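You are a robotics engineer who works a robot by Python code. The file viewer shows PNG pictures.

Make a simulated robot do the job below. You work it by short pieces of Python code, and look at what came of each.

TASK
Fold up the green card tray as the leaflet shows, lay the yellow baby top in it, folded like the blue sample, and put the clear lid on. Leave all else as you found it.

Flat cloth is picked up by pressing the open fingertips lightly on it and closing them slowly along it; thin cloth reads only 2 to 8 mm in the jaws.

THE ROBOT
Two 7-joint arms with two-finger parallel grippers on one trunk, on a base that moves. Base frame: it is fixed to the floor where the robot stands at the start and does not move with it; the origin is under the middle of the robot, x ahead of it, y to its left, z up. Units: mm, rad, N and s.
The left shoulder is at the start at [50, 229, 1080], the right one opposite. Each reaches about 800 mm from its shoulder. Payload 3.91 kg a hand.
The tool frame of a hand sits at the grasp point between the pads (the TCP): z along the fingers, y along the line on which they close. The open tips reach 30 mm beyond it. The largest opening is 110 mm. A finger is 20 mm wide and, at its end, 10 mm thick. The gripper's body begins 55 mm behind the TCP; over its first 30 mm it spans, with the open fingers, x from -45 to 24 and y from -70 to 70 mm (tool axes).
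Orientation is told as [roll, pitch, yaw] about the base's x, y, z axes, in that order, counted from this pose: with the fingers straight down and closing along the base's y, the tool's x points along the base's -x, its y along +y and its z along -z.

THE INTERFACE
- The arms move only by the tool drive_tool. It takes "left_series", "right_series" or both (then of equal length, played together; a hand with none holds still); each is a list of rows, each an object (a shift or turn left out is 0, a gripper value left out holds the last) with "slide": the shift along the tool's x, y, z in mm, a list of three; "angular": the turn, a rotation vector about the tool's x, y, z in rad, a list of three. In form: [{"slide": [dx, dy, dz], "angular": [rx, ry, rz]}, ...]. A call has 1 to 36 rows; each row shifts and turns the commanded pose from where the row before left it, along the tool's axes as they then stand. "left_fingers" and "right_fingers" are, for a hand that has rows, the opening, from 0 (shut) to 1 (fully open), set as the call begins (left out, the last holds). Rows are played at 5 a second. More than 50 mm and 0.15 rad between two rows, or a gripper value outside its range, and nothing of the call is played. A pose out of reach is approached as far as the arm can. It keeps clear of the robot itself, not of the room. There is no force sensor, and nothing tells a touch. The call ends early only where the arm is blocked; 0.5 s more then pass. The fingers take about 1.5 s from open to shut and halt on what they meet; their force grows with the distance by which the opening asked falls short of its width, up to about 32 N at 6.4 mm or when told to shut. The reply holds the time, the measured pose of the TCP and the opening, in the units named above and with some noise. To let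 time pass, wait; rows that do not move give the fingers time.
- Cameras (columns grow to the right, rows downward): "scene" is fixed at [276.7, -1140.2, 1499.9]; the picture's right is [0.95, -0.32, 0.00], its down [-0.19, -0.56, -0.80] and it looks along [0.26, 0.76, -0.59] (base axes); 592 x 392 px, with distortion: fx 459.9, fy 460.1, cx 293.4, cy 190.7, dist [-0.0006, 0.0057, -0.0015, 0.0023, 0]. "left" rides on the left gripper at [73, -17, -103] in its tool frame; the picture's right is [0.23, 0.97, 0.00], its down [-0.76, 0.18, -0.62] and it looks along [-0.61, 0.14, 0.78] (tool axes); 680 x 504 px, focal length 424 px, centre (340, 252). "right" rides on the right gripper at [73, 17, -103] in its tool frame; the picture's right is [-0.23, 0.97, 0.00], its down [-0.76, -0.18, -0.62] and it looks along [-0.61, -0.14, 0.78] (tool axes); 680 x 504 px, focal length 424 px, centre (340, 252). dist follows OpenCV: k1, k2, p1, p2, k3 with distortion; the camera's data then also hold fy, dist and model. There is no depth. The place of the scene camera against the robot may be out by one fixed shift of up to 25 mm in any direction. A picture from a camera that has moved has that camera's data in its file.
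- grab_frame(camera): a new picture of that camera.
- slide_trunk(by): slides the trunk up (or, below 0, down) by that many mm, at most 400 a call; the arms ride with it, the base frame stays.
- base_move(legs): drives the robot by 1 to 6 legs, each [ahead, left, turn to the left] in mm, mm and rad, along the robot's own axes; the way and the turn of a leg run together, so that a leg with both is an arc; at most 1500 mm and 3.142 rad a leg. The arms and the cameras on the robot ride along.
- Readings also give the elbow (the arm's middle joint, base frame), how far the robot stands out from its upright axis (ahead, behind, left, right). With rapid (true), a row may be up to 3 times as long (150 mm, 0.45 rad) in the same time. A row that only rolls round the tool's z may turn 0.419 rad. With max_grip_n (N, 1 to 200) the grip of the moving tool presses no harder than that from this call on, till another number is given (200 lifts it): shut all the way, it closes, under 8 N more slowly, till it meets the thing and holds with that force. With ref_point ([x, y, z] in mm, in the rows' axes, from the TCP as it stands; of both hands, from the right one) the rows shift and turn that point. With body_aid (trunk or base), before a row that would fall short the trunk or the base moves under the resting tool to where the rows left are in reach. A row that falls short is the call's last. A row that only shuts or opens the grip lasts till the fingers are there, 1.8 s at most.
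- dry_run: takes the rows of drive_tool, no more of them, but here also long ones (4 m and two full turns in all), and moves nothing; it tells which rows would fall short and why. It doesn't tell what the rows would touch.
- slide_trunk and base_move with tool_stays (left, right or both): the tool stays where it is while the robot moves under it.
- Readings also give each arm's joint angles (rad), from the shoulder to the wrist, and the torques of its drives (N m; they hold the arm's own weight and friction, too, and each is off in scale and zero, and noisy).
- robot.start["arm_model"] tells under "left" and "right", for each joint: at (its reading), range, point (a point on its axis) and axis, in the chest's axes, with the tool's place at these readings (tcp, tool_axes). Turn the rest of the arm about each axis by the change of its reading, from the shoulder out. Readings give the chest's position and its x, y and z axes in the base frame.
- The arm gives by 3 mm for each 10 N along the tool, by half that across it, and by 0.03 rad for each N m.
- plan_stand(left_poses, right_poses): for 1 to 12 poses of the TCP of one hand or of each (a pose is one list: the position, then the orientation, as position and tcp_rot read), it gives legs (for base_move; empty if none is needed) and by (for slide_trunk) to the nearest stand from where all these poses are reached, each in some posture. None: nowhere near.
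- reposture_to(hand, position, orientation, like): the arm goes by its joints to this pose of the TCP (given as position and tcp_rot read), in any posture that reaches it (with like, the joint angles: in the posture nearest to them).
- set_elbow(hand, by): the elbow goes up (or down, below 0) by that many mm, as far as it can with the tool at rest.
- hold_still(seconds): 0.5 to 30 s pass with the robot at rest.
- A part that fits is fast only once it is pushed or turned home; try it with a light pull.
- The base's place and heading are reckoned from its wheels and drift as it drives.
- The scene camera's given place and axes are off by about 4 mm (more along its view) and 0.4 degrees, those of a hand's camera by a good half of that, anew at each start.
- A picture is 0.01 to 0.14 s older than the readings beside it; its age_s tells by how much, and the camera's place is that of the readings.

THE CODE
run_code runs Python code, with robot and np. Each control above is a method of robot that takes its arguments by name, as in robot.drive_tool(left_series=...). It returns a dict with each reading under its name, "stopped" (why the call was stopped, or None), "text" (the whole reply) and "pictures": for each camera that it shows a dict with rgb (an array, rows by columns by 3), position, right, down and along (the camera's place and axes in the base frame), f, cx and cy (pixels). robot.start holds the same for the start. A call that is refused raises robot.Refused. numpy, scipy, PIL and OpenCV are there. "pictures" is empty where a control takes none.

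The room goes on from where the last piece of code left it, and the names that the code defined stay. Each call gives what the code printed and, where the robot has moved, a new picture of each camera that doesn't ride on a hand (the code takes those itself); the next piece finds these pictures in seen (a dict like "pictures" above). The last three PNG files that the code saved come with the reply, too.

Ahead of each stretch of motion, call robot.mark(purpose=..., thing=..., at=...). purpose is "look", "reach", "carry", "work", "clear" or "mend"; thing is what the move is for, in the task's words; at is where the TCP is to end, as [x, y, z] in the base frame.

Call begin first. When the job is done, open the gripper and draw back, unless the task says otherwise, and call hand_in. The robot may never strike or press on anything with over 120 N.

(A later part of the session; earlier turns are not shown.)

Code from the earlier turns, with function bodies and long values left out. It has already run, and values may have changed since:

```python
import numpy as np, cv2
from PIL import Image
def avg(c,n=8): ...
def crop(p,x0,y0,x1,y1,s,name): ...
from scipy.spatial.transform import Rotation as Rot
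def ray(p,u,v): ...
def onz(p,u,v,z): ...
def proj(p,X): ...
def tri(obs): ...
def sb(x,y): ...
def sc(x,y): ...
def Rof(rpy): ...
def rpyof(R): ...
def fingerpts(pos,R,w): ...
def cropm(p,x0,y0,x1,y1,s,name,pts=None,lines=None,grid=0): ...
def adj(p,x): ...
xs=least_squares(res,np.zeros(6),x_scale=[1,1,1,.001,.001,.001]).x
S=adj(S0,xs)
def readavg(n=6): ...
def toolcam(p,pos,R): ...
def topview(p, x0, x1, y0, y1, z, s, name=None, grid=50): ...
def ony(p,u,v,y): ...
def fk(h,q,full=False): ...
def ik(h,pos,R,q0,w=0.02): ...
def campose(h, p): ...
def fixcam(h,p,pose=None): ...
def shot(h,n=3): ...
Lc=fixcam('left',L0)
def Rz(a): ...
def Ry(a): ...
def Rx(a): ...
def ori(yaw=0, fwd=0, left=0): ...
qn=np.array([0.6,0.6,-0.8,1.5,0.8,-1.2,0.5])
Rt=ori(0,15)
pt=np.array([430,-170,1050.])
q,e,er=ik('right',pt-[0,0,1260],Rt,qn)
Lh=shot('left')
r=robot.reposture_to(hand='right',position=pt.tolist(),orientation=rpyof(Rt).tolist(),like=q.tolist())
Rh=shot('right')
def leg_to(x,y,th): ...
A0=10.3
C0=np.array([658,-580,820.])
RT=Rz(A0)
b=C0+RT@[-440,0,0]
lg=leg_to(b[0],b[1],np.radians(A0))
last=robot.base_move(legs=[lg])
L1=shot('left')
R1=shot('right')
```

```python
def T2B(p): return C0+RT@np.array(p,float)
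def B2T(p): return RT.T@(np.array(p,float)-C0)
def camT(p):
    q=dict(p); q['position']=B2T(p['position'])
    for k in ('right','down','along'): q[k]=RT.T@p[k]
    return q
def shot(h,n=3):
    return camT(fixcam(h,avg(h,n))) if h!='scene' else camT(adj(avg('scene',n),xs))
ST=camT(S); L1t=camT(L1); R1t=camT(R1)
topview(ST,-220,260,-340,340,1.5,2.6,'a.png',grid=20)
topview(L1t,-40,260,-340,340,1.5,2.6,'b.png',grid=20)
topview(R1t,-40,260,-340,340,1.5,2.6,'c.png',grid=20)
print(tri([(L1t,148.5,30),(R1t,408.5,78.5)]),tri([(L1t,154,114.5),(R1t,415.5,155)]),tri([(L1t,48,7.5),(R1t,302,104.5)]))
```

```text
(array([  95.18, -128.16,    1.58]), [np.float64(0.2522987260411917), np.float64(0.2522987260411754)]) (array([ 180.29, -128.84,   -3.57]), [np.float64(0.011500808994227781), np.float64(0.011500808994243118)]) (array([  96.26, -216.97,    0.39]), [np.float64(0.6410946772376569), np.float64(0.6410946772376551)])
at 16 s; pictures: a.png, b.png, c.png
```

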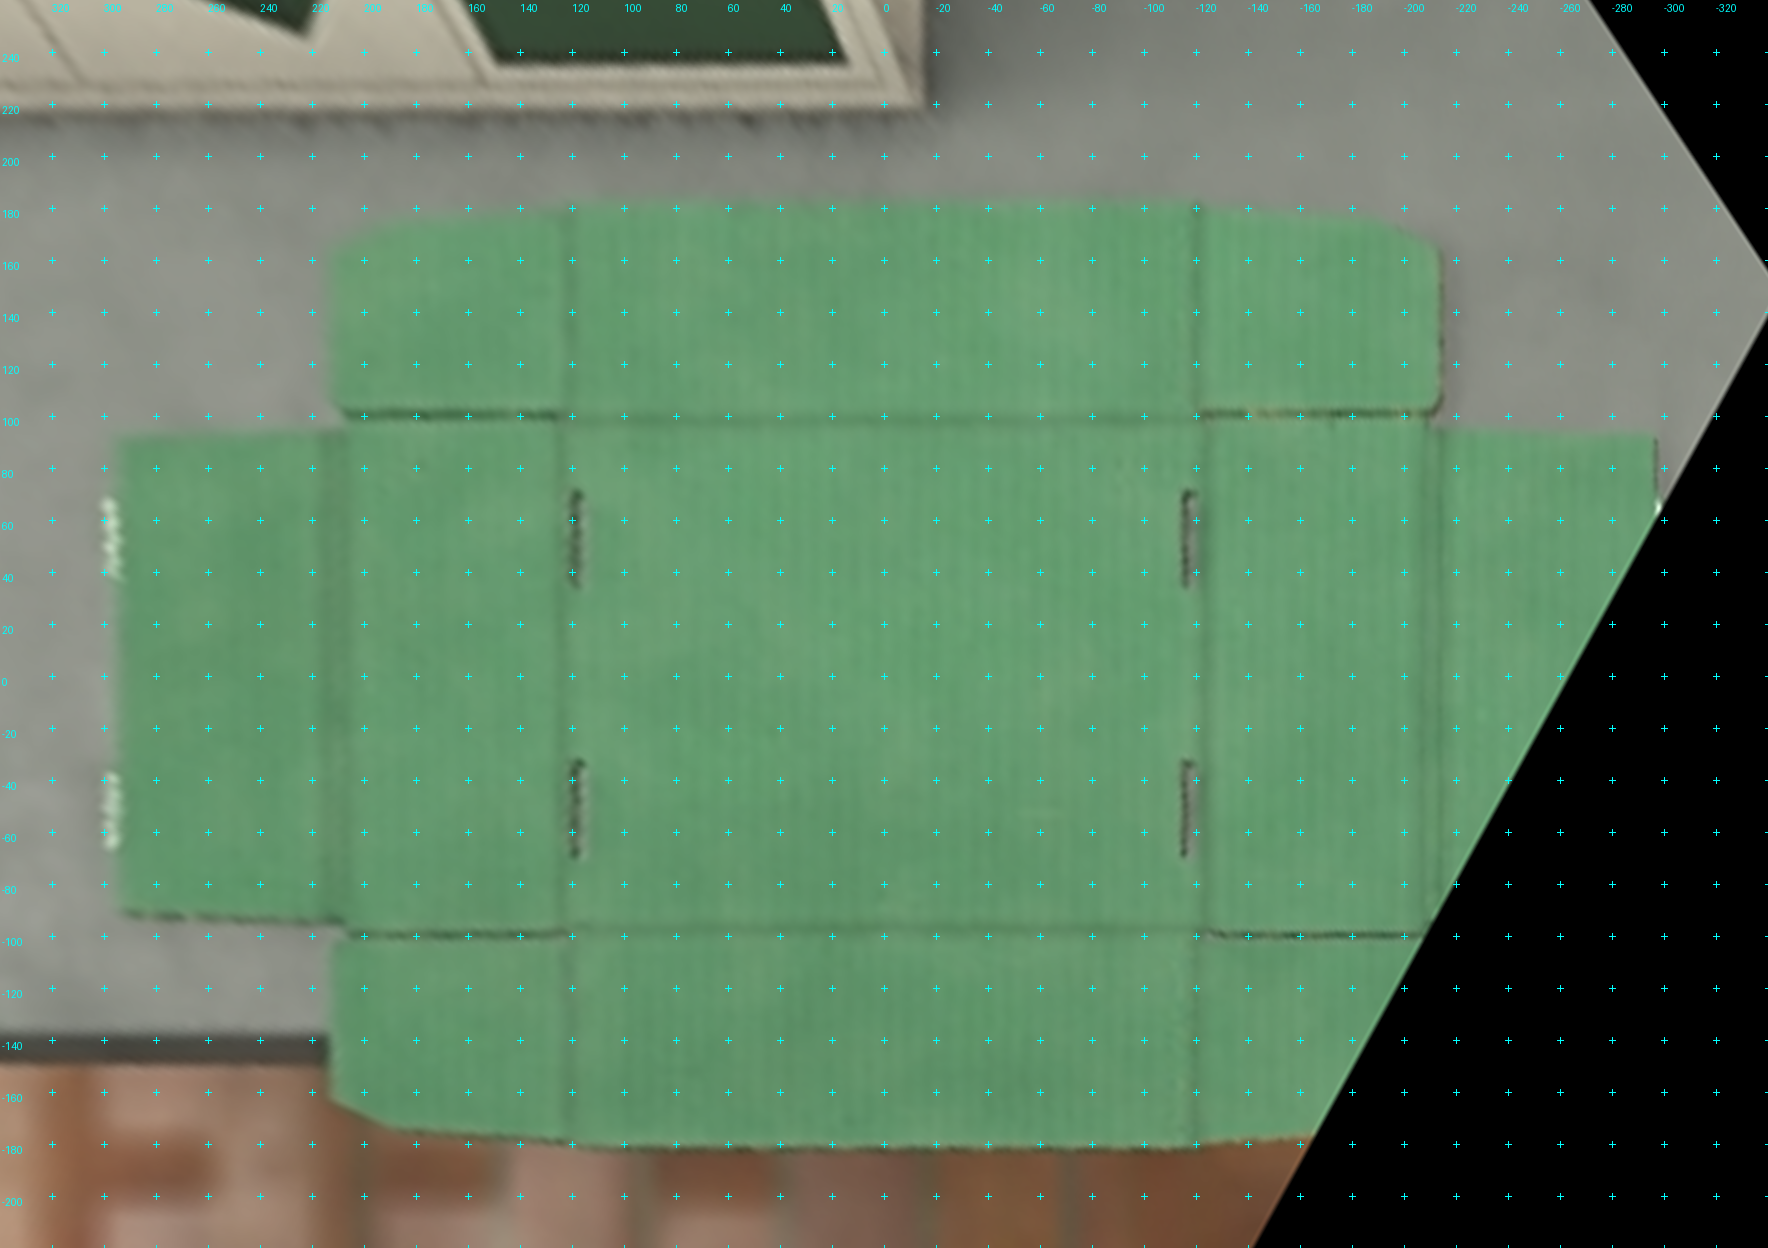

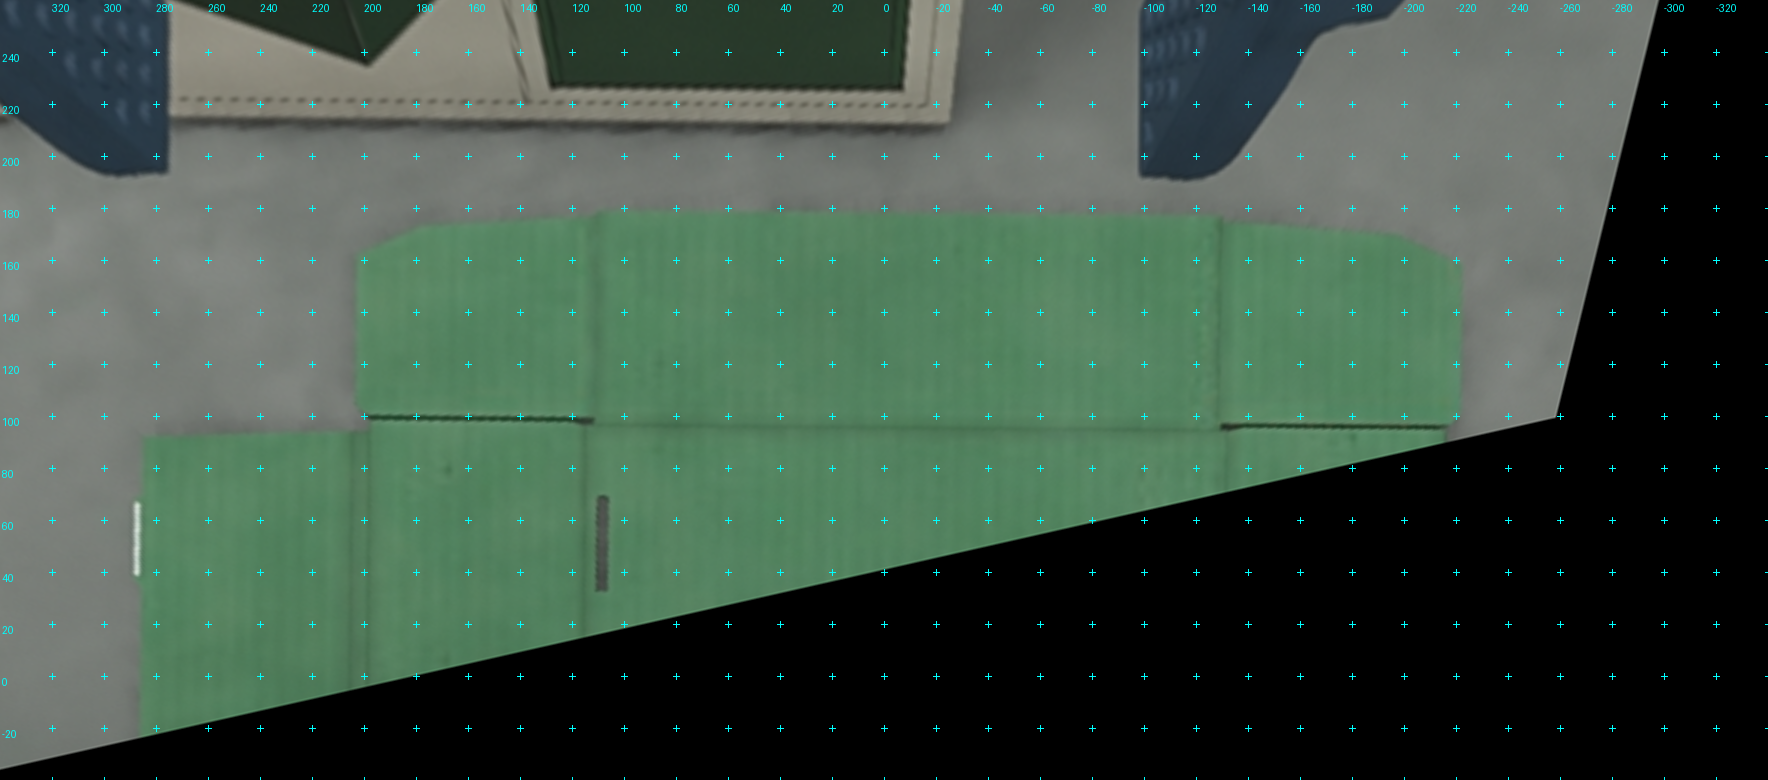

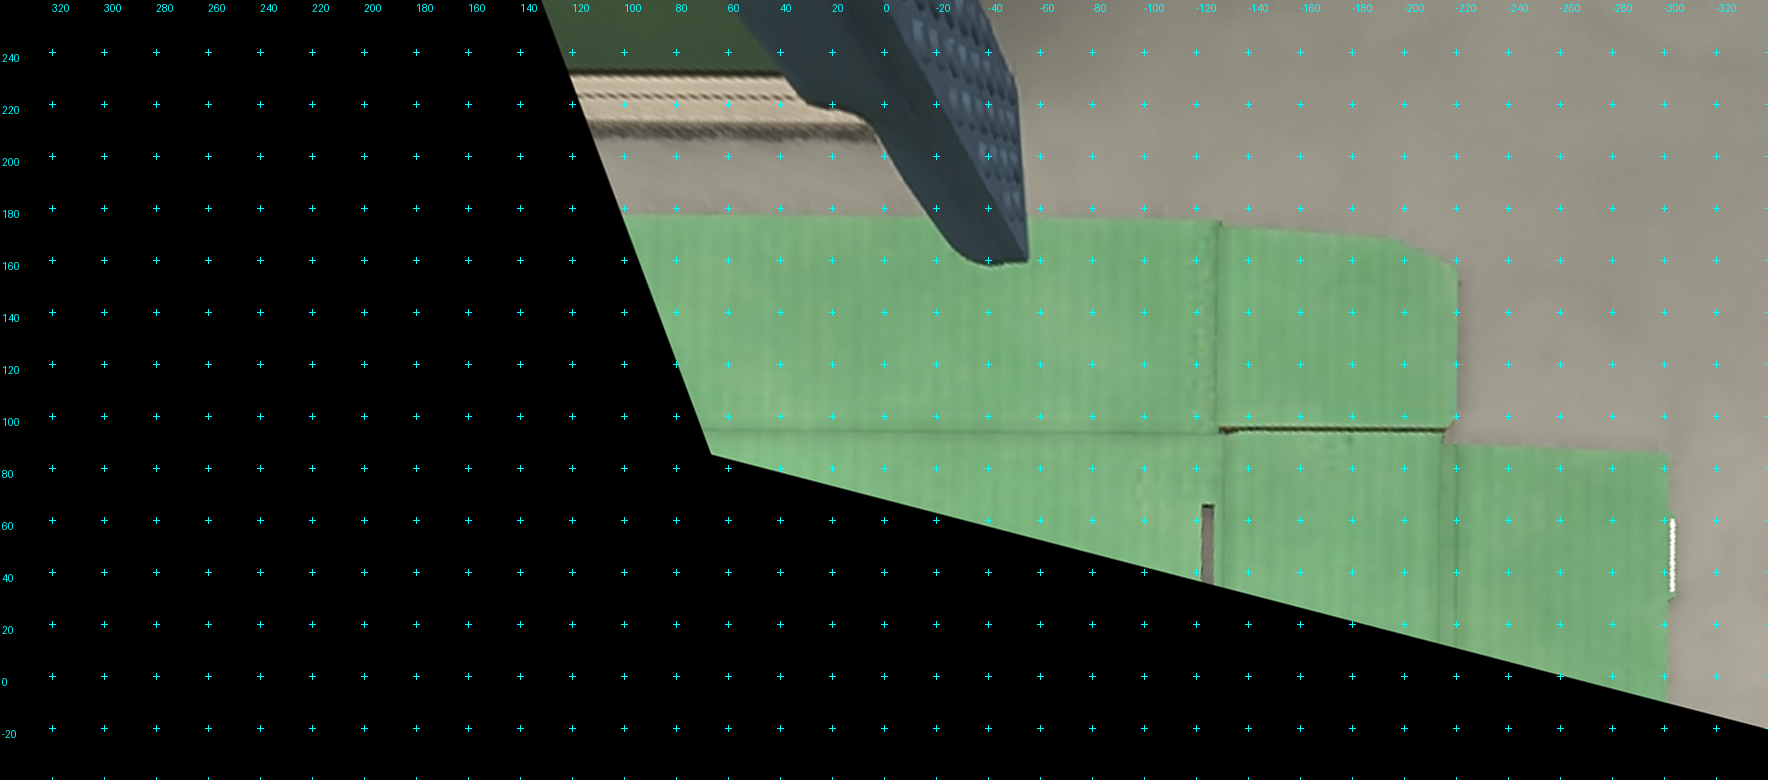

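```python
C0=T2B([-2.3,-7.7,0]); A0=9.75; RT=Rz(A0)
def meas(h,r=None):
    r=r or last; return B2T(r[h+'_position']),RT.T@Rof(r[h+'_tcp_rot'])
CMD={h:meas(h) for h in ('left','right')}
def tipP(p,R,y=0,x=0): return (np.array(p,float)-R@np.array([x,y,30.]),R)
def seg_n(a,b,step,ast):
    return max(1,int(np.ceil(max(np.linalg.norm(b[0]-a[0])/step,Rot.from_matrix(a[1].T@b[1]).magnitude()/ast)-1e-6)))
def mkrows(start,wps,ns):
    rows=[]; cur=start; a=start
    for b,n in zip(wps,ns):
        rv=Rot.from_matrix(a[1].T@b[1]).as_rotvec()
        for i in range(1,n+1):
            p=a[0]+(b[0]-a[0])*i/n; R=a[1]@Rot.from_rotvec(rv*i/n).as_matrix()
            rows.append({'slide':(cur[1].T@(p-cur[0])).tolist(),'angular':Rot.from_matrix(cur[1].T@R).as_rotvec().tolist()}); cur=(p,R)
        a=b
    return rows
def plan(L=None,R=None,step=40,ast=0.14):
    W={h:w for h,w in (('left',L),('right',R)) if w}
    N={}
    for h,w in W.items():
        pts=[CMD[h]]+list(w); N[h]=[seg_n(pts[i],pts[i+1],(pts[i+1][2] if len(pts[i+1])>2 else step),ast) for i in range(len(w))]
    n=max(sum(v) for v in N.values())
    for h,w in W.items():
        pts=[CMD[h]]+list(w); c=[np.linalg.norm(pts[i+1][0]-pts[i][0])+200*Rot.from_matrix(pts[i][1].T@pts[i+1][1]).magnitude()+1e-3 for i in range(len(w))]
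        while sum(N[h])<n:
            N[h][int(np.argmax(np.array(c)/np.array(N[h])))]+=1
    return W,{h+'_series':mkrows(CMD[h],W[h],N[h]) for h in W},n
def status():
    for h in ('left','right'):
        p,R=meas(h); t=p+30*R[:,2]
        print(h,'tip',t.round(1),'err',(p-CMD[h][0]).round(1),'rot',(Rot.from_matrix(R@CMD[h][1].T).as_rotvec()).round(3),'w',last[h+'_grip_width'],'q',np.round(last[h+'_joint angles'],2))
def dry(L=None,R=None,**k):
    W,a,n=plan(L,R,**k); print(n,'rows'); print(robot.dry_run(**a)['text'])
def go(L=None,R=None,lf=None,rf=None,step=40,ast=0.14,quiet=False,**kw):
    global last
    W,a,n=plan(L,R,step,ast)
    for i in range(0,n,36):
        b={k:v[i:i+36] for k,v in a.items()}
        if lf is not None: b['left_fingers']=min(1,lf/110)
        if rf is not None: b['right_fingers']=min(1,rf/110)
        last=robot.drive_tool(**b,**kw)
        if last['stopped']:
            print('STOPPED',last['text'])
            for h in W: CMD[h]=meas(h)
            status(); raise RuntimeError('stopped')
    for h in W: CMD[h]=(np.array(W[h][-1][0],float),W[h][-1][1])
    if not quiet: print(n,'rows t',last['t']); status()
def mark(purpose,thing,pose): robot.mark(purpose=purpose,thing=thing,at=T2B(pose[0]).round(1).tolist())
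Rn=ori(90,25)
def nearF(th,d=20,L=82.5):
    t=np.radians(th); e=np.array([-np.cos(t),0,np.sin(t)]); h=np.array([-98,-95,1.])
    n=np.array([-np.sin(t),0,-np.cos(t)])
    return h+L*e+d*Rn[:,2]+n*1 if th<=65 else h+(L-d)*e+n*1
Lhov=tipP([10,45,25],ori()); Rhov=tipP([-190,-95,45],Rn,35)
dry(L=[Lhov],R=[Rhov,tipP(nearF(0)+[-10,0,0],Rn,35)]+[tipP(nearF(t),Rn,35) for t in (0,30,60,90,115)])
```

```text
21 rows
every row is in reach
at 16 s; pictures: scene
```

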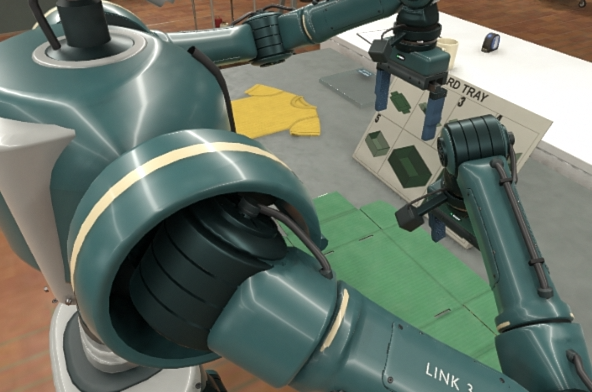

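```python
mark('reach','green card tray',Rhov)
go(L=[Lhov],R=[Rhov],rf=70)
def views(hs=('left','right'),lines=None,s=1.5):
    out={}
    for h,n in zip(hs,'abc'):
        p=shot(h); out[h]=p; H,W=p['rgb'].shape[:2]
        cropm(p,0,0,W,H,s,n+'.png',lines=lines,grid=50)
    return out
def dens(L,n=12):
    L=np.array(L,float); return np.concatenate([np.linspace(L[i],L[i+1],n) for i in range(len(L)-1)])
_cropm=cropm
def cropm(p,x0,y0,x1,y1,s,name,pts=None,lines=None,grid=0):
    if lines is not None:
        out=[]
        for L in lines:
            D=dens(L); ok=((D-p['position'])@p['along'])>15
            if ok.sum()>1: out.append(D[ok])
        lines=out
    _cropm(p,x0,y0,x1,y1,s,name,pts,lines,grid)
flat=[[(-98,-123,1.5),(98,-123,1.5),(98,123,1.5),(-98,123,1.5),(-98,-123,1.5)],[(-180.5,-120,1.5),(-180.5,120,1.5)],[(180.5,-120,1.5),(180.5,120,1.5)]]
V=views(lines=flat)
print(last['left_joint torques'],last['right_joint torques'])
```

```text
12 rows t 18.6
left tip [ 8.9 43.7 25.3] err [-1.1 -1.3  0.3] rot [0. 0. 0.] w 109.9 q [ 1.07  0.33 -1.51  1.49  1.1  -1.43  1.18]
right tip [-160.3  -94.6   59.3] err [-2.2  0.4 -0.6] rot [-0.   -0.01  0.  ] w 69.8 q [ 0.87  0.59 -1.8   2.4   0.3  -1.73  0.25]
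[13.58, -0.38, 6.4, 0.94, -0.02, 0.44, -0.15] [6.85, 1.88, 2.42, 5.18, -0.2, -0.1, -0.07]
at 19 s; pictures: scene, a.png, b.png
```

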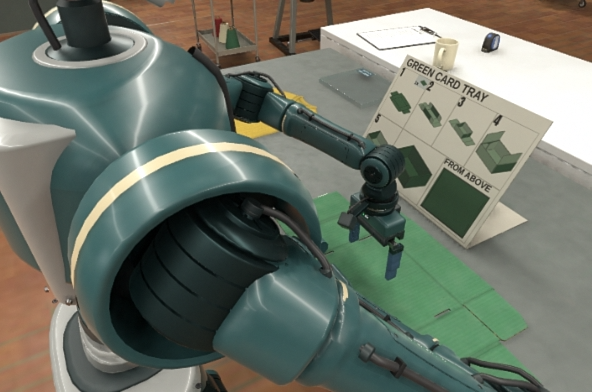

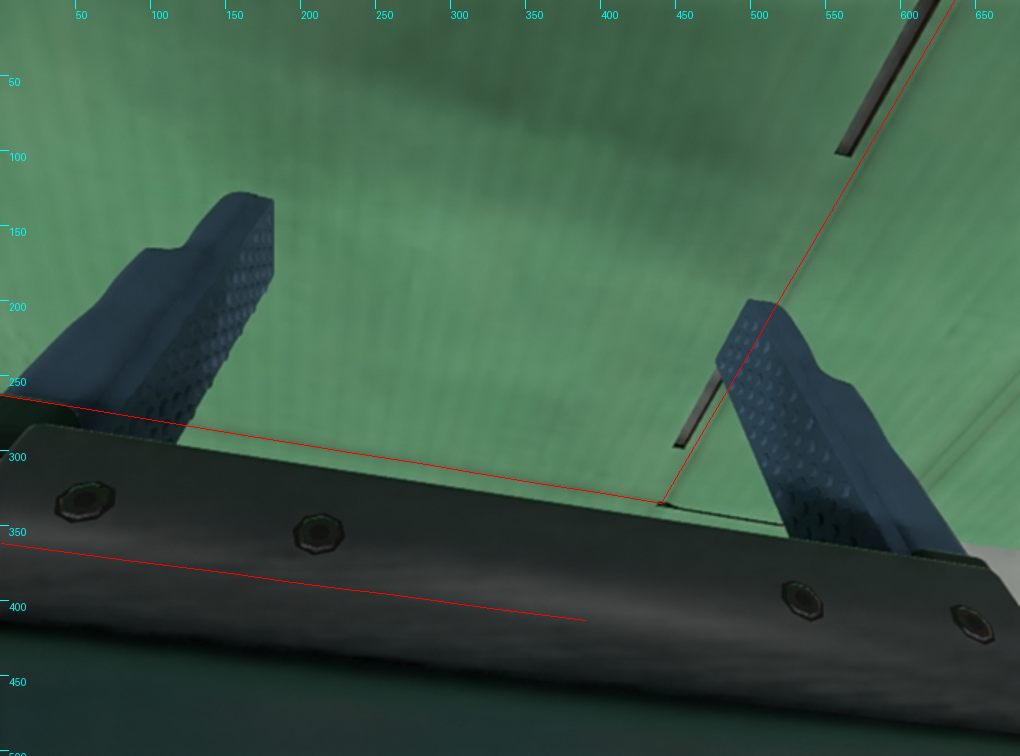

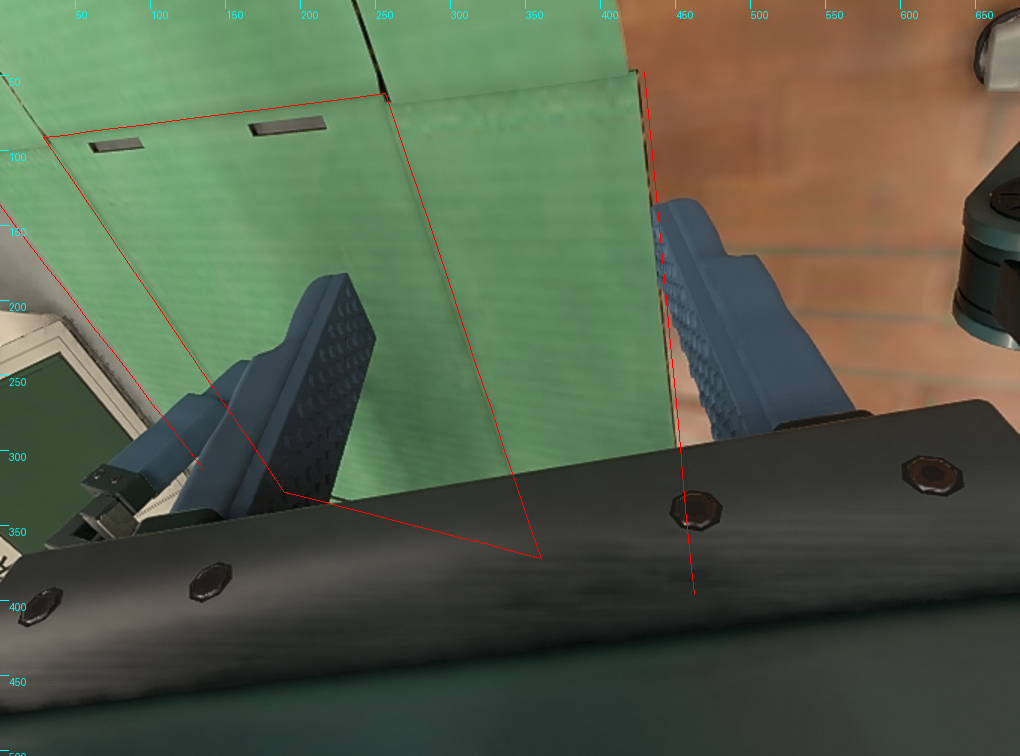

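```python
p=V['right']; print(proj(p,[p['tool'][0] for _ in [0]]) if False else '')
pos,Rr=meas('right'); print(proj(p,[pos+Rr@[10,35,30],pos+Rr@[10,-35,30],pos+Rr@[-10,-35,30]]))
nearF.__defaults__=(20,81.)
Lp=tipP([10,45,-2.5],ori())
mark('reach','green card tray',Lp)
go(L=[Lp],R=[tipP(nearF(0)+[-14,0,0],Rn,35)],step=20)
print(last['left_joint torques'])
arc=[tipP(nearF(t),Rn,35) for t in (0,11,22,33,45)]
mark('work','near long wall of the green card tray',arc[-1])
go(R=arc,step=18)
print(last['left_joint torques'],last['right_joint torques'])
def wallL(side,th,L=81,ear=None):
    t=np.radians(th); u=side*(98+L*np.cos(t)); z=1+L*np.sin(t)
    return [(side*98,-120.5,1),(u,-120.5,z),(u,120.5,z),(side*98,120.5,1)]
V=views(lines=flat[:1]+[wallL(-1,45)])
```

```text
[[432.16 135.97]
 [231.48 179.88]
 [251.78 225.49]]
4 rows t 20.0
left tip [ 9.4 45.3  1.6] err [-0.6  0.3  4.1] rot [0. 0. 0.] w 109.8 q [ 1.03  0.31 -1.52  1.43  1.08 -1.39  1.16]
right tip [-154.2  -93.9   -2.8] err [-1.5  1.1  0.4] rot [ 0.   -0.01  0.  ] w 69.8 q [ 0.79  0.59 -1.86  2.21  0.18 -1.56  0.24]
[11.06, 0.19, 3.8, -1.55, -0.28, 0.84, -0.16]
5 rows t 21.3
left tip [12.2 43.   2.7] err [ 2.  -2.   5.2] rot [ 0.   -0.01  0.01] w 109.9 q [ 1.03  0.31 -1.52  1.43  1.08 -1.39  1.16]
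right tip [-119.3  -94.4   52.9] err [-3.4  0.8 -1.3] rot [-0.01  0.    0.  ] w 70.5 q [ 0.92  0.61 -1.74  2.29  0.39 -1.61  0.17]
[9.59, -0.77, 2.7, -0.79, 0.39, 0.2, -0.23] [9.8, 1.69, 4.3, 4.38, -0.79, -0.1, 0.0]
at 21 s; pictures: scene, a.png, b.png
```

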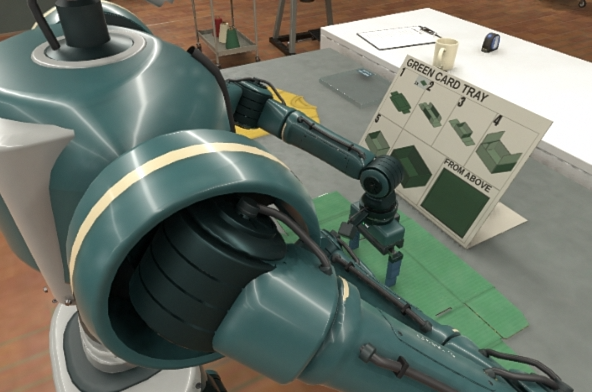

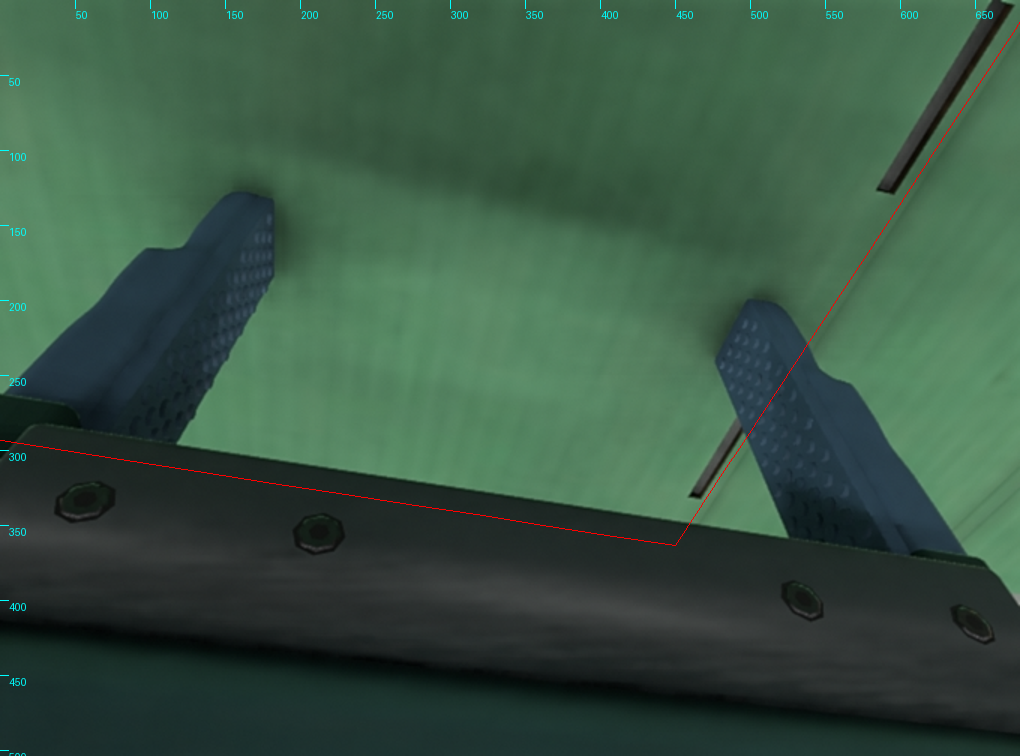

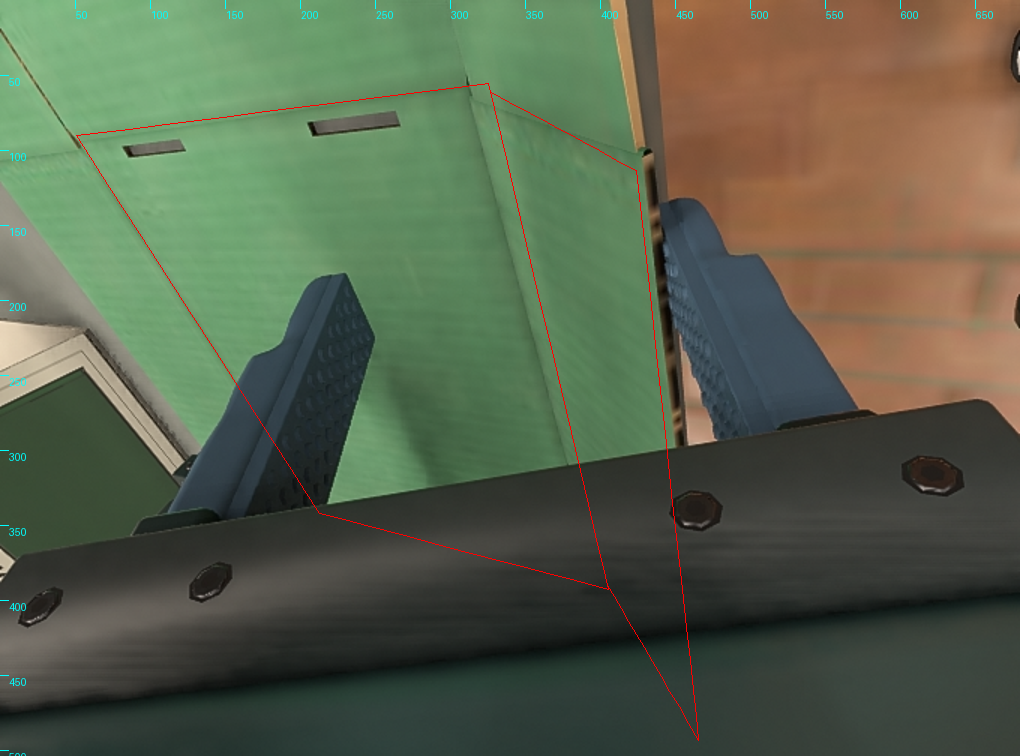

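```python
def nearF(th,d=15,L=81,hu=-95.5):
    t=np.radians(th); e=np.array([-np.cos(t),0,np.sin(t)]); h=np.array([hu,-95,1.])
    n=np.array([-np.sin(t),0,-np.cos(t)])
    return h+L*e+d*Rn[:,2]+n*1 if th<=65 else h+(L-d)*e+n*1
arc=[tipP(nearF(t),Rn,35) for t in (50,65,78,92,106)]
mark('work','near long wall of the green card tray',arc[-1])
go(R=arc,step=20)
print(last['left_joint torques'],last['right_joint torques'])
V=views(lines=flat[:1]+[wallL(-1,105)])
```

```text
6 rows t 22.8
left tip [12.4 42.7  2.7] err [ 2.2 -2.3  5.2] rot [ 0.   -0.01  0.01] w 109.9 q [ 1.03  0.31 -1.52  1.43  1.07 -1.38  1.16]
right tip [-50.4 -94.   82.2] err [-3.7  0.9  2.7] rot [0. 0. 0.] w 70.1 q [ 1.05  0.62 -1.63  2.18  0.58 -1.53  0.03]
[9.31, 0.27, 3.08, -0.5, 0.51, 0.16, -0.4] [10.15, 1.31, 3.8, 2.49, -0.63, -0.11, -0.01]
at 23 s; pictures: scene, a.png, b.png
```

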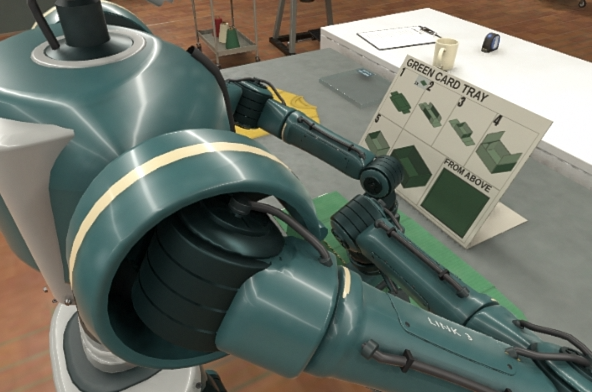

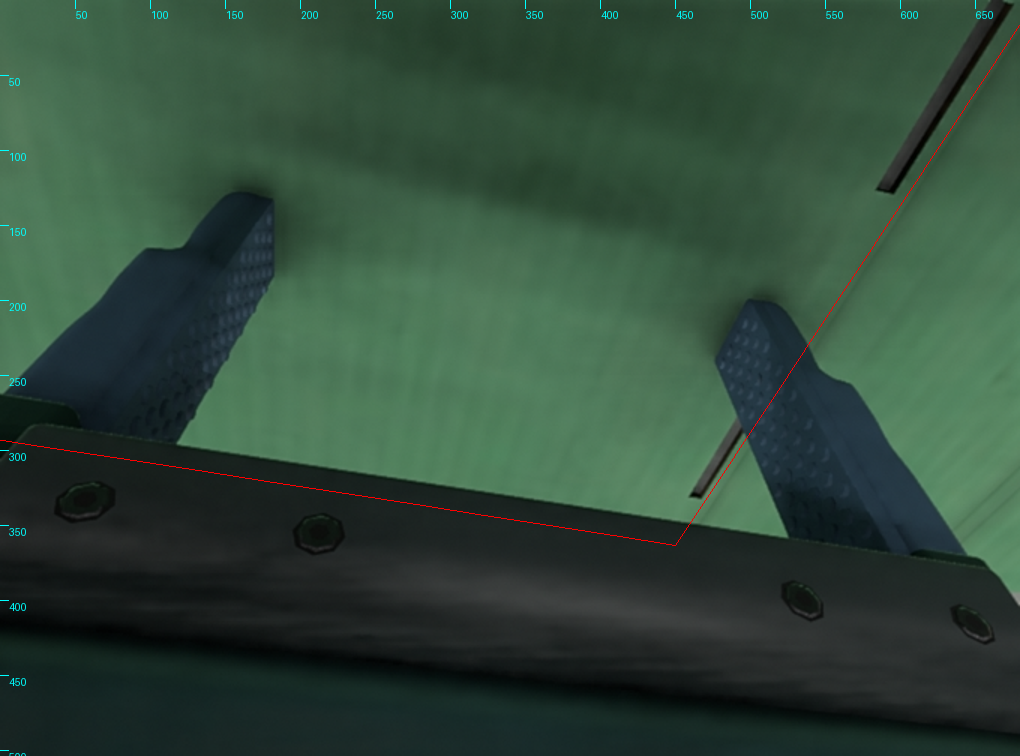

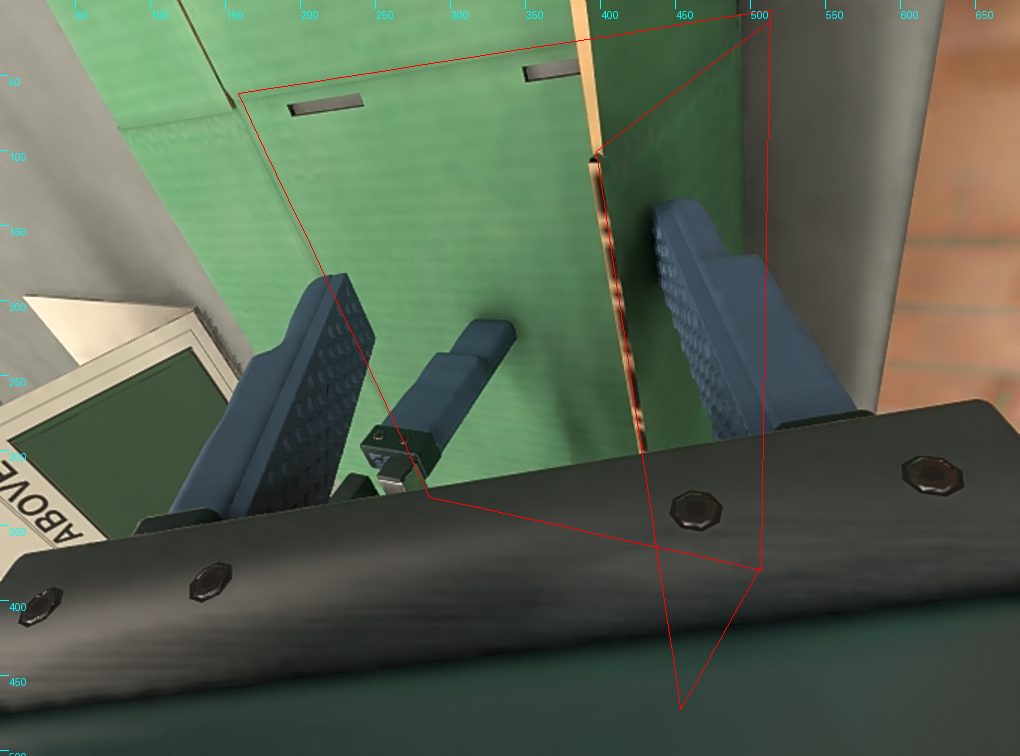

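```python
arc=[tipP(nearF(t,hu=-92),Rn,35) for t in (116,)]
go(R=arc,step=12)
Va=shot('right'); cropm(Va,0,0,680,504,1.5,'b.png',lines=flat[:1],grid=50)
bk=[tipP(nearF(t,hu=-92),Rn,35) for t in (98,78)]
mark('clear','near long wall of the green card tray',bk[-1])
go(R=bk,step=20)
Vb=shot('right'); cropm(Vb,0,0,680,504,1.5,'a.png',lines=flat[:1],grid=50)
```

```text
2 rows t 23.6
left tip [12.4 42.8  2.7] err [ 2.2 -2.3  5.2] rot [ 0.   -0.01  0.01] w 109.9 q [ 1.03  0.31 -1.52  1.43  1.07 -1.38  1.16]
right tip [-34.4 -94.2  76. ] err [-2.   0.8  0.5] rot [0. 0. 0.] w 70.8 q [ 1.05  0.62 -1.62  2.12  0.59 -1.49  0.  ]
4 rows t 24.8
left tip [12.4 42.8  2.7] err [ 2.2 -2.3  5.2] rot [ 0.   -0.01  0.01] w 109.9 q [ 1.03  0.31 -1.52  1.43  1.07 -1.39  1.16]
right tip [-76.6 -94.3  81.1] err [-1.7  0.8  0.9] rot [-0.   -0.01 -0.  ] w 70.3 q [ 1.01  0.63 -1.65  2.26  0.52 -1.59  0.09]
at 25 s; pictures: scene, b.png, a.png
```

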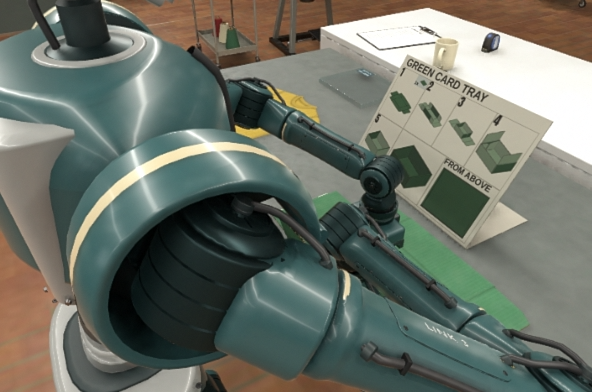

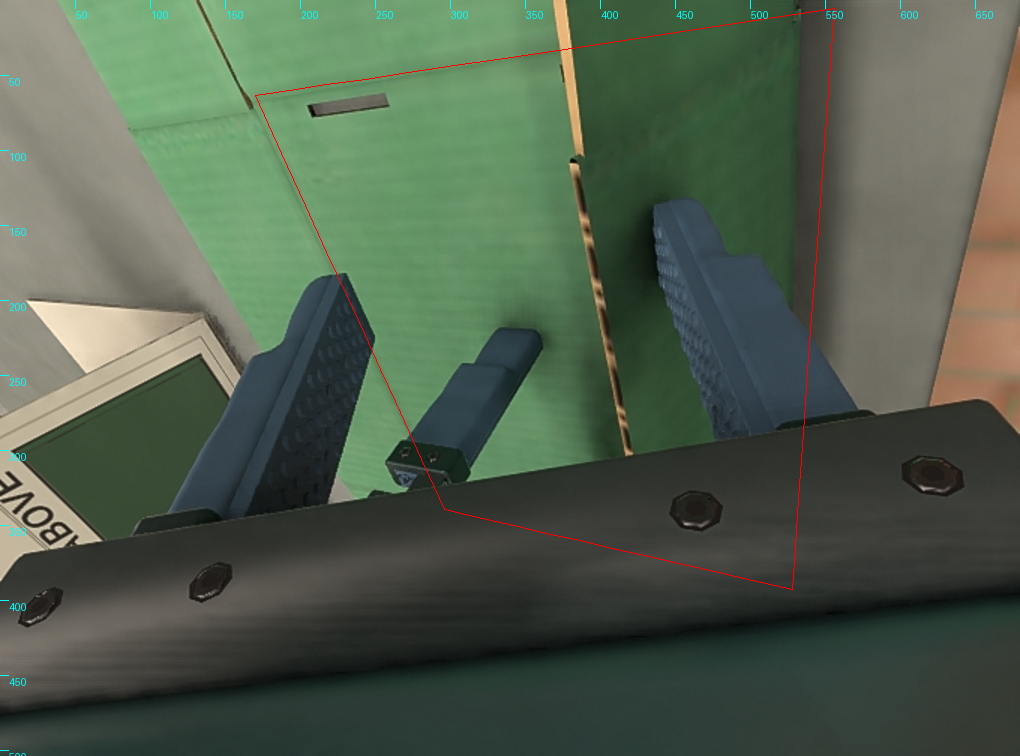

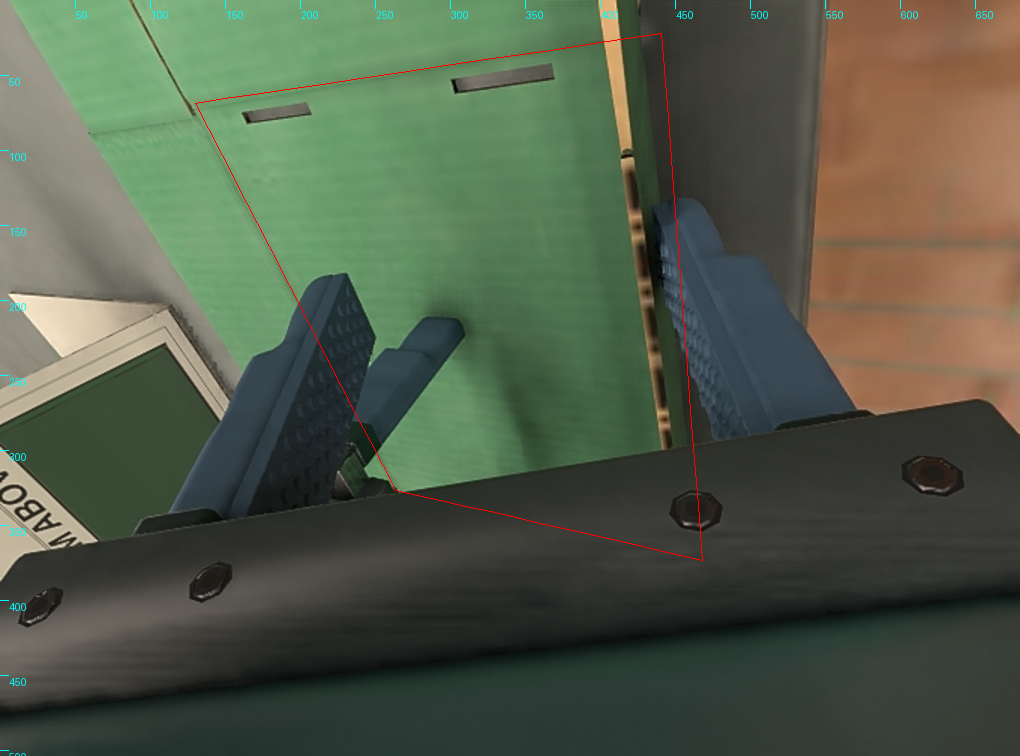

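```python
bk=[tipP(nearF(t,hu=-92),Rn,35) for t in (65,48)]
mark('look','near long wall of the green card tray',bk[-1])
go(R=bk,step=20)
Vc=shot('right'); cropm(Vc,0,0,680,504,1.5,'a.png',lines=flat[:1],grid=50)
def onv(p,u,v,y):
    o,d=ray(p,u,v); return o+d*(y-o[1])/d[1]
print(onv(Va,383,106,-118),onv(Vb,418,103,-118))
print(onz(Vb,129.5,77,1.5),onz(Vb,301,52.5,1.5),onz(Vb,367.5,42.5,1.5))
```

```text
3 rows t 25.8
left tip [12.4 42.8  2.7] err [ 2.2 -2.3  5.2] rot [ 0.   -0.01  0.01] w 109.9 q [ 1.03  0.31 -1.52  1.43  1.07 -1.39  1.16]
right tip [-112.3  -95.4   62.2] err [-3.5 -0.4  0.4] rot [-0.   -0.01 -0.  ] w 69.9 q [ 0.94  0.62 -1.72  2.3   0.41 -1.62  0.16]
[ -56.04 -118.     70.03] [-109.17 -118.     72.25]
[ 102.28 -117.99    1.5 ] [ -27.98 -118.64    1.5 ] [ -64.1  -119.02    1.5 ]
at 26 s; pictures: scene, a.png
```

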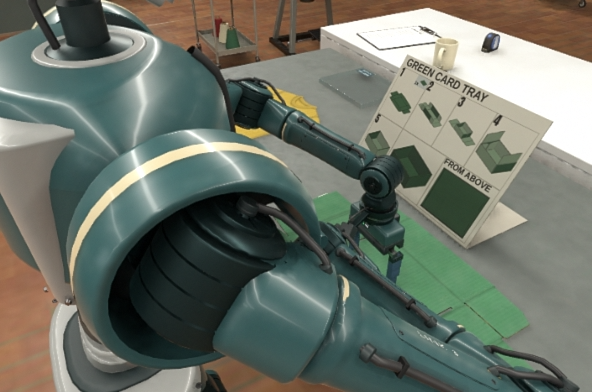

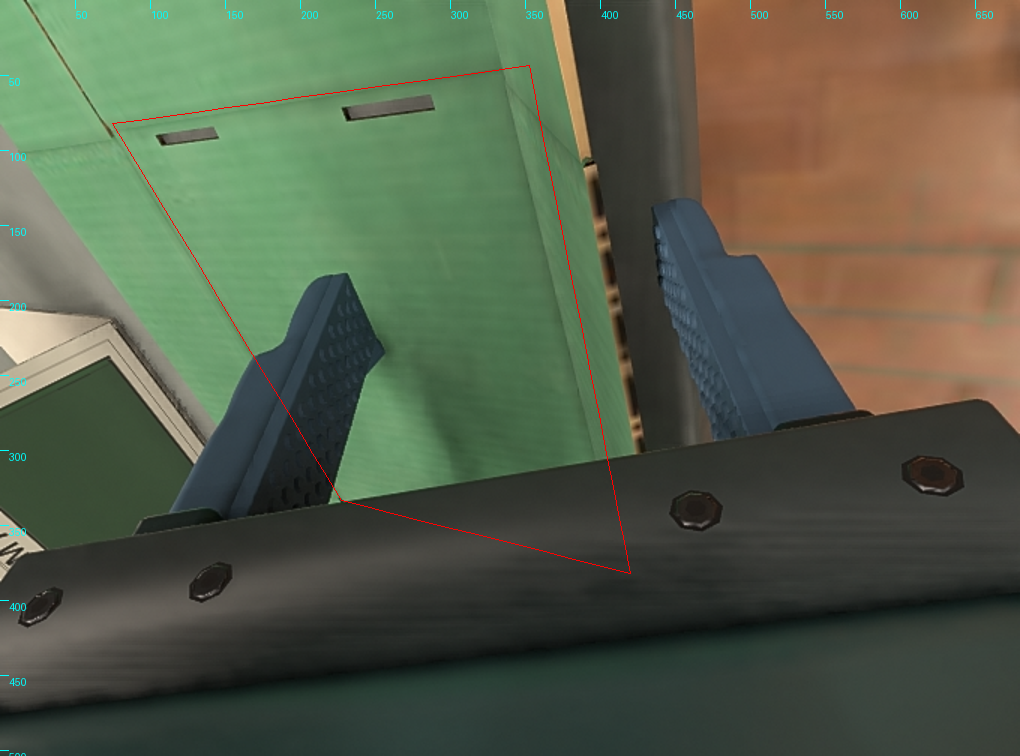

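```python
Vd=shot('right')
def wallang(p,u,v,hu,side,L=81):
    o,d=ray(p,u,v); best=None
    # intersect ray with cylinder about hinge
    a=d[0]**2+d[2]**2; oo=o-np.array([hu,0,1]); b=2*(oo[0]*d[0]+oo[2]*d[2]); c=oo[0]**2+oo[2]**2-L*L
    t=(-b-np.sqrt(b*b-4*a*c))/(2*a); X=o+t*d
    return round(np.degrees(np.arctan2(X[2]-1,side*(X[0]-hu))),1),X
print(onz(Vc,336,48,1.5),onz(Vc,394,304,1.5))
print(wallang(Va,383,107,-92.5,-1),wallang(Vb,418,104,-92.5,-1),wallang(Vc,392.5,109,-92.5,-1))
print(np.abs(Vd['rgb'].astype(int)-Vc['rgb']).mean())
cropm(Vd,330,0,480,200,5,'a.png',grid=10)
```

```text
[ -89.96 -121.96    1.5 ] [-90.48  37.61   1.5 ]
(np.float64(115.4), array([ -57.8 , -119.38,   74.19])) (np.float64(76.2), array([-111.75, -120.7 ,   79.68])) (np.float64(55.0), array([-138.98, -120.97,   67.34]))
5.078815553999378
at 26 s; pictures: a.png
```

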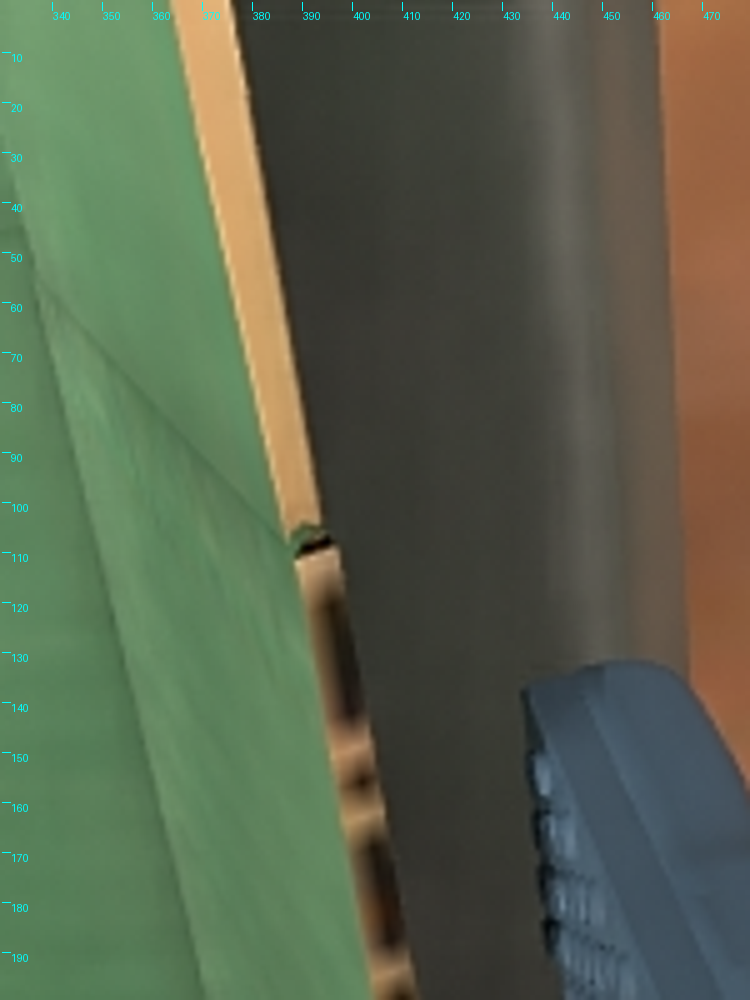

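```python
def nF(t,d=18): return tipP(nearF(t,d=d,hu=-91),Rn,35)
arc=[nF(t) for t in (70,95,118,136,152)]
mark('work','near long wall of the green card tray',arc[-1])
go(R=arc,step=30)
Va=shot('right'); cropm(Va,0,0,680,504,1.5,'b.png',lines=flat[:1],grid=50)
bk=[nF(t) for t in (132,112,92,72)]
mark('clear','near long wall of the green card tray',bk[-1])
go(R=bk,step=30)
Vb=shot('right'); cropm(Vb,0,0,680,504,1.5,'a.png',lines=flat[:1],grid=50)
```

```text
6 rows t 27.5
left tip [12.1 43.3  2.7] err [ 1.9 -1.7  5.2] rot [ 0.   -0.01  0.01] w 109.8 q [ 1.03  0.31 -1.52  1.43  1.07 -1.38  1.16]
right tip [ -8.3 -94.5  52.8] err [-3.9  0.4  6.7] rot [0.   0.01 0.  ] w 69.9 q [ 1.04  0.6  -1.62  1.99  0.59 -1.4  -0.06]
4 rows t 28.9
left tip [12.1 43.3  2.7] err [ 2.  -1.7  5.2] rot [-0.   -0.01  0.01] w 109.9 q [ 1.03  0.31 -1.52  1.43  1.08 -1.39  1.16]
right tip [-81.2 -95.9  75.7] err [-1.6 -0.9  0.2] rot [-0. -0. -0.] w 69.9 q [ 1.    0.63 -1.67  2.25  0.5  -1.58  0.1 ]
at 29 s; pictures: scene, b.png, a.png
```

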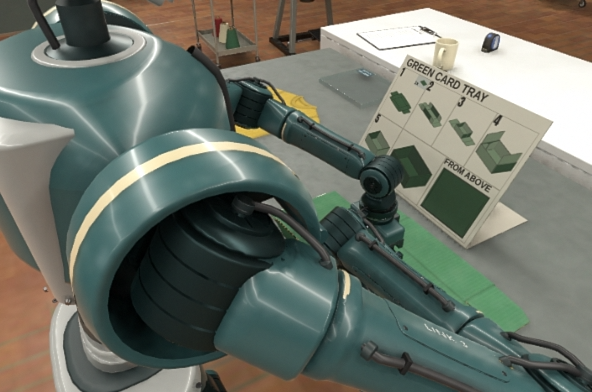

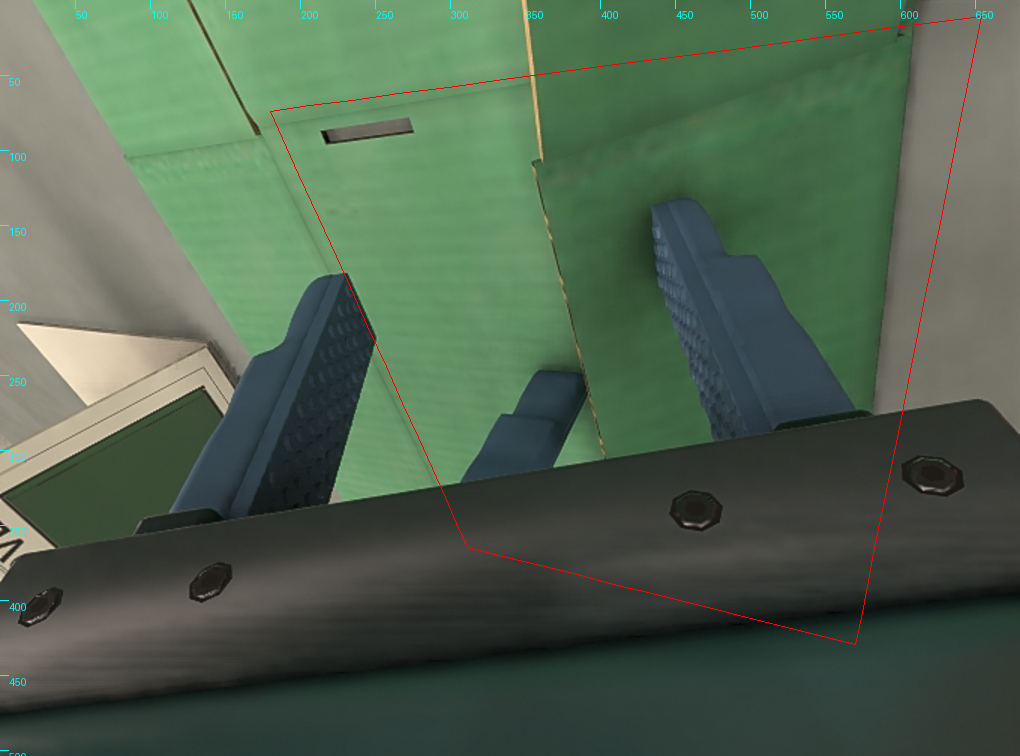

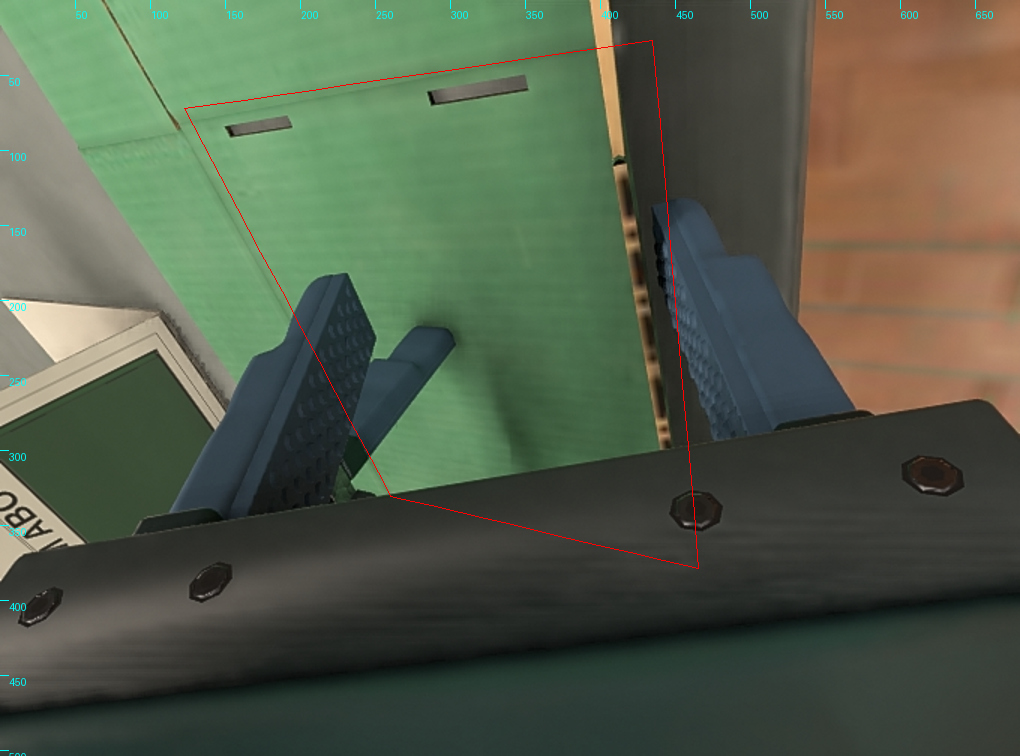

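```python
print(onz(Vb,285.5,61.5,2),onz(Vb,351.5,50,2),onz(Vb,151,84,2),onz(Vb,119,86,2))
print(onz(Va,608,22,0),onz(Va,583,274,0))
print(wallang(Va,358,107,-89.5,-1),wallang(Vb,413,108,-89.5,-1))
cropm(Va,330,0,640,200,4,'a.png',grid=10)
```

```text
[ -22.66 -117.15    2.  ] [ -59.46 -118.42    2.  ] [  78.03 -114.2     2.  ] [ 107.49 -115.3     2.  ]
[ -86.74 -120.95    0.  ] [-91.17 -13.18   0.  ]
code19:7: RuntimeWarning: invalid value encountered in sqrt
  t=(-b-np.sqrt(b*b-4*a*c))/(2*a); X=o+t*d
(np.float64(nan), array([nan, nan, nan])) (np.float64(73.2), array([-112.92, -121.62,   78.54]))
at 29 s; pictures: a.png
```

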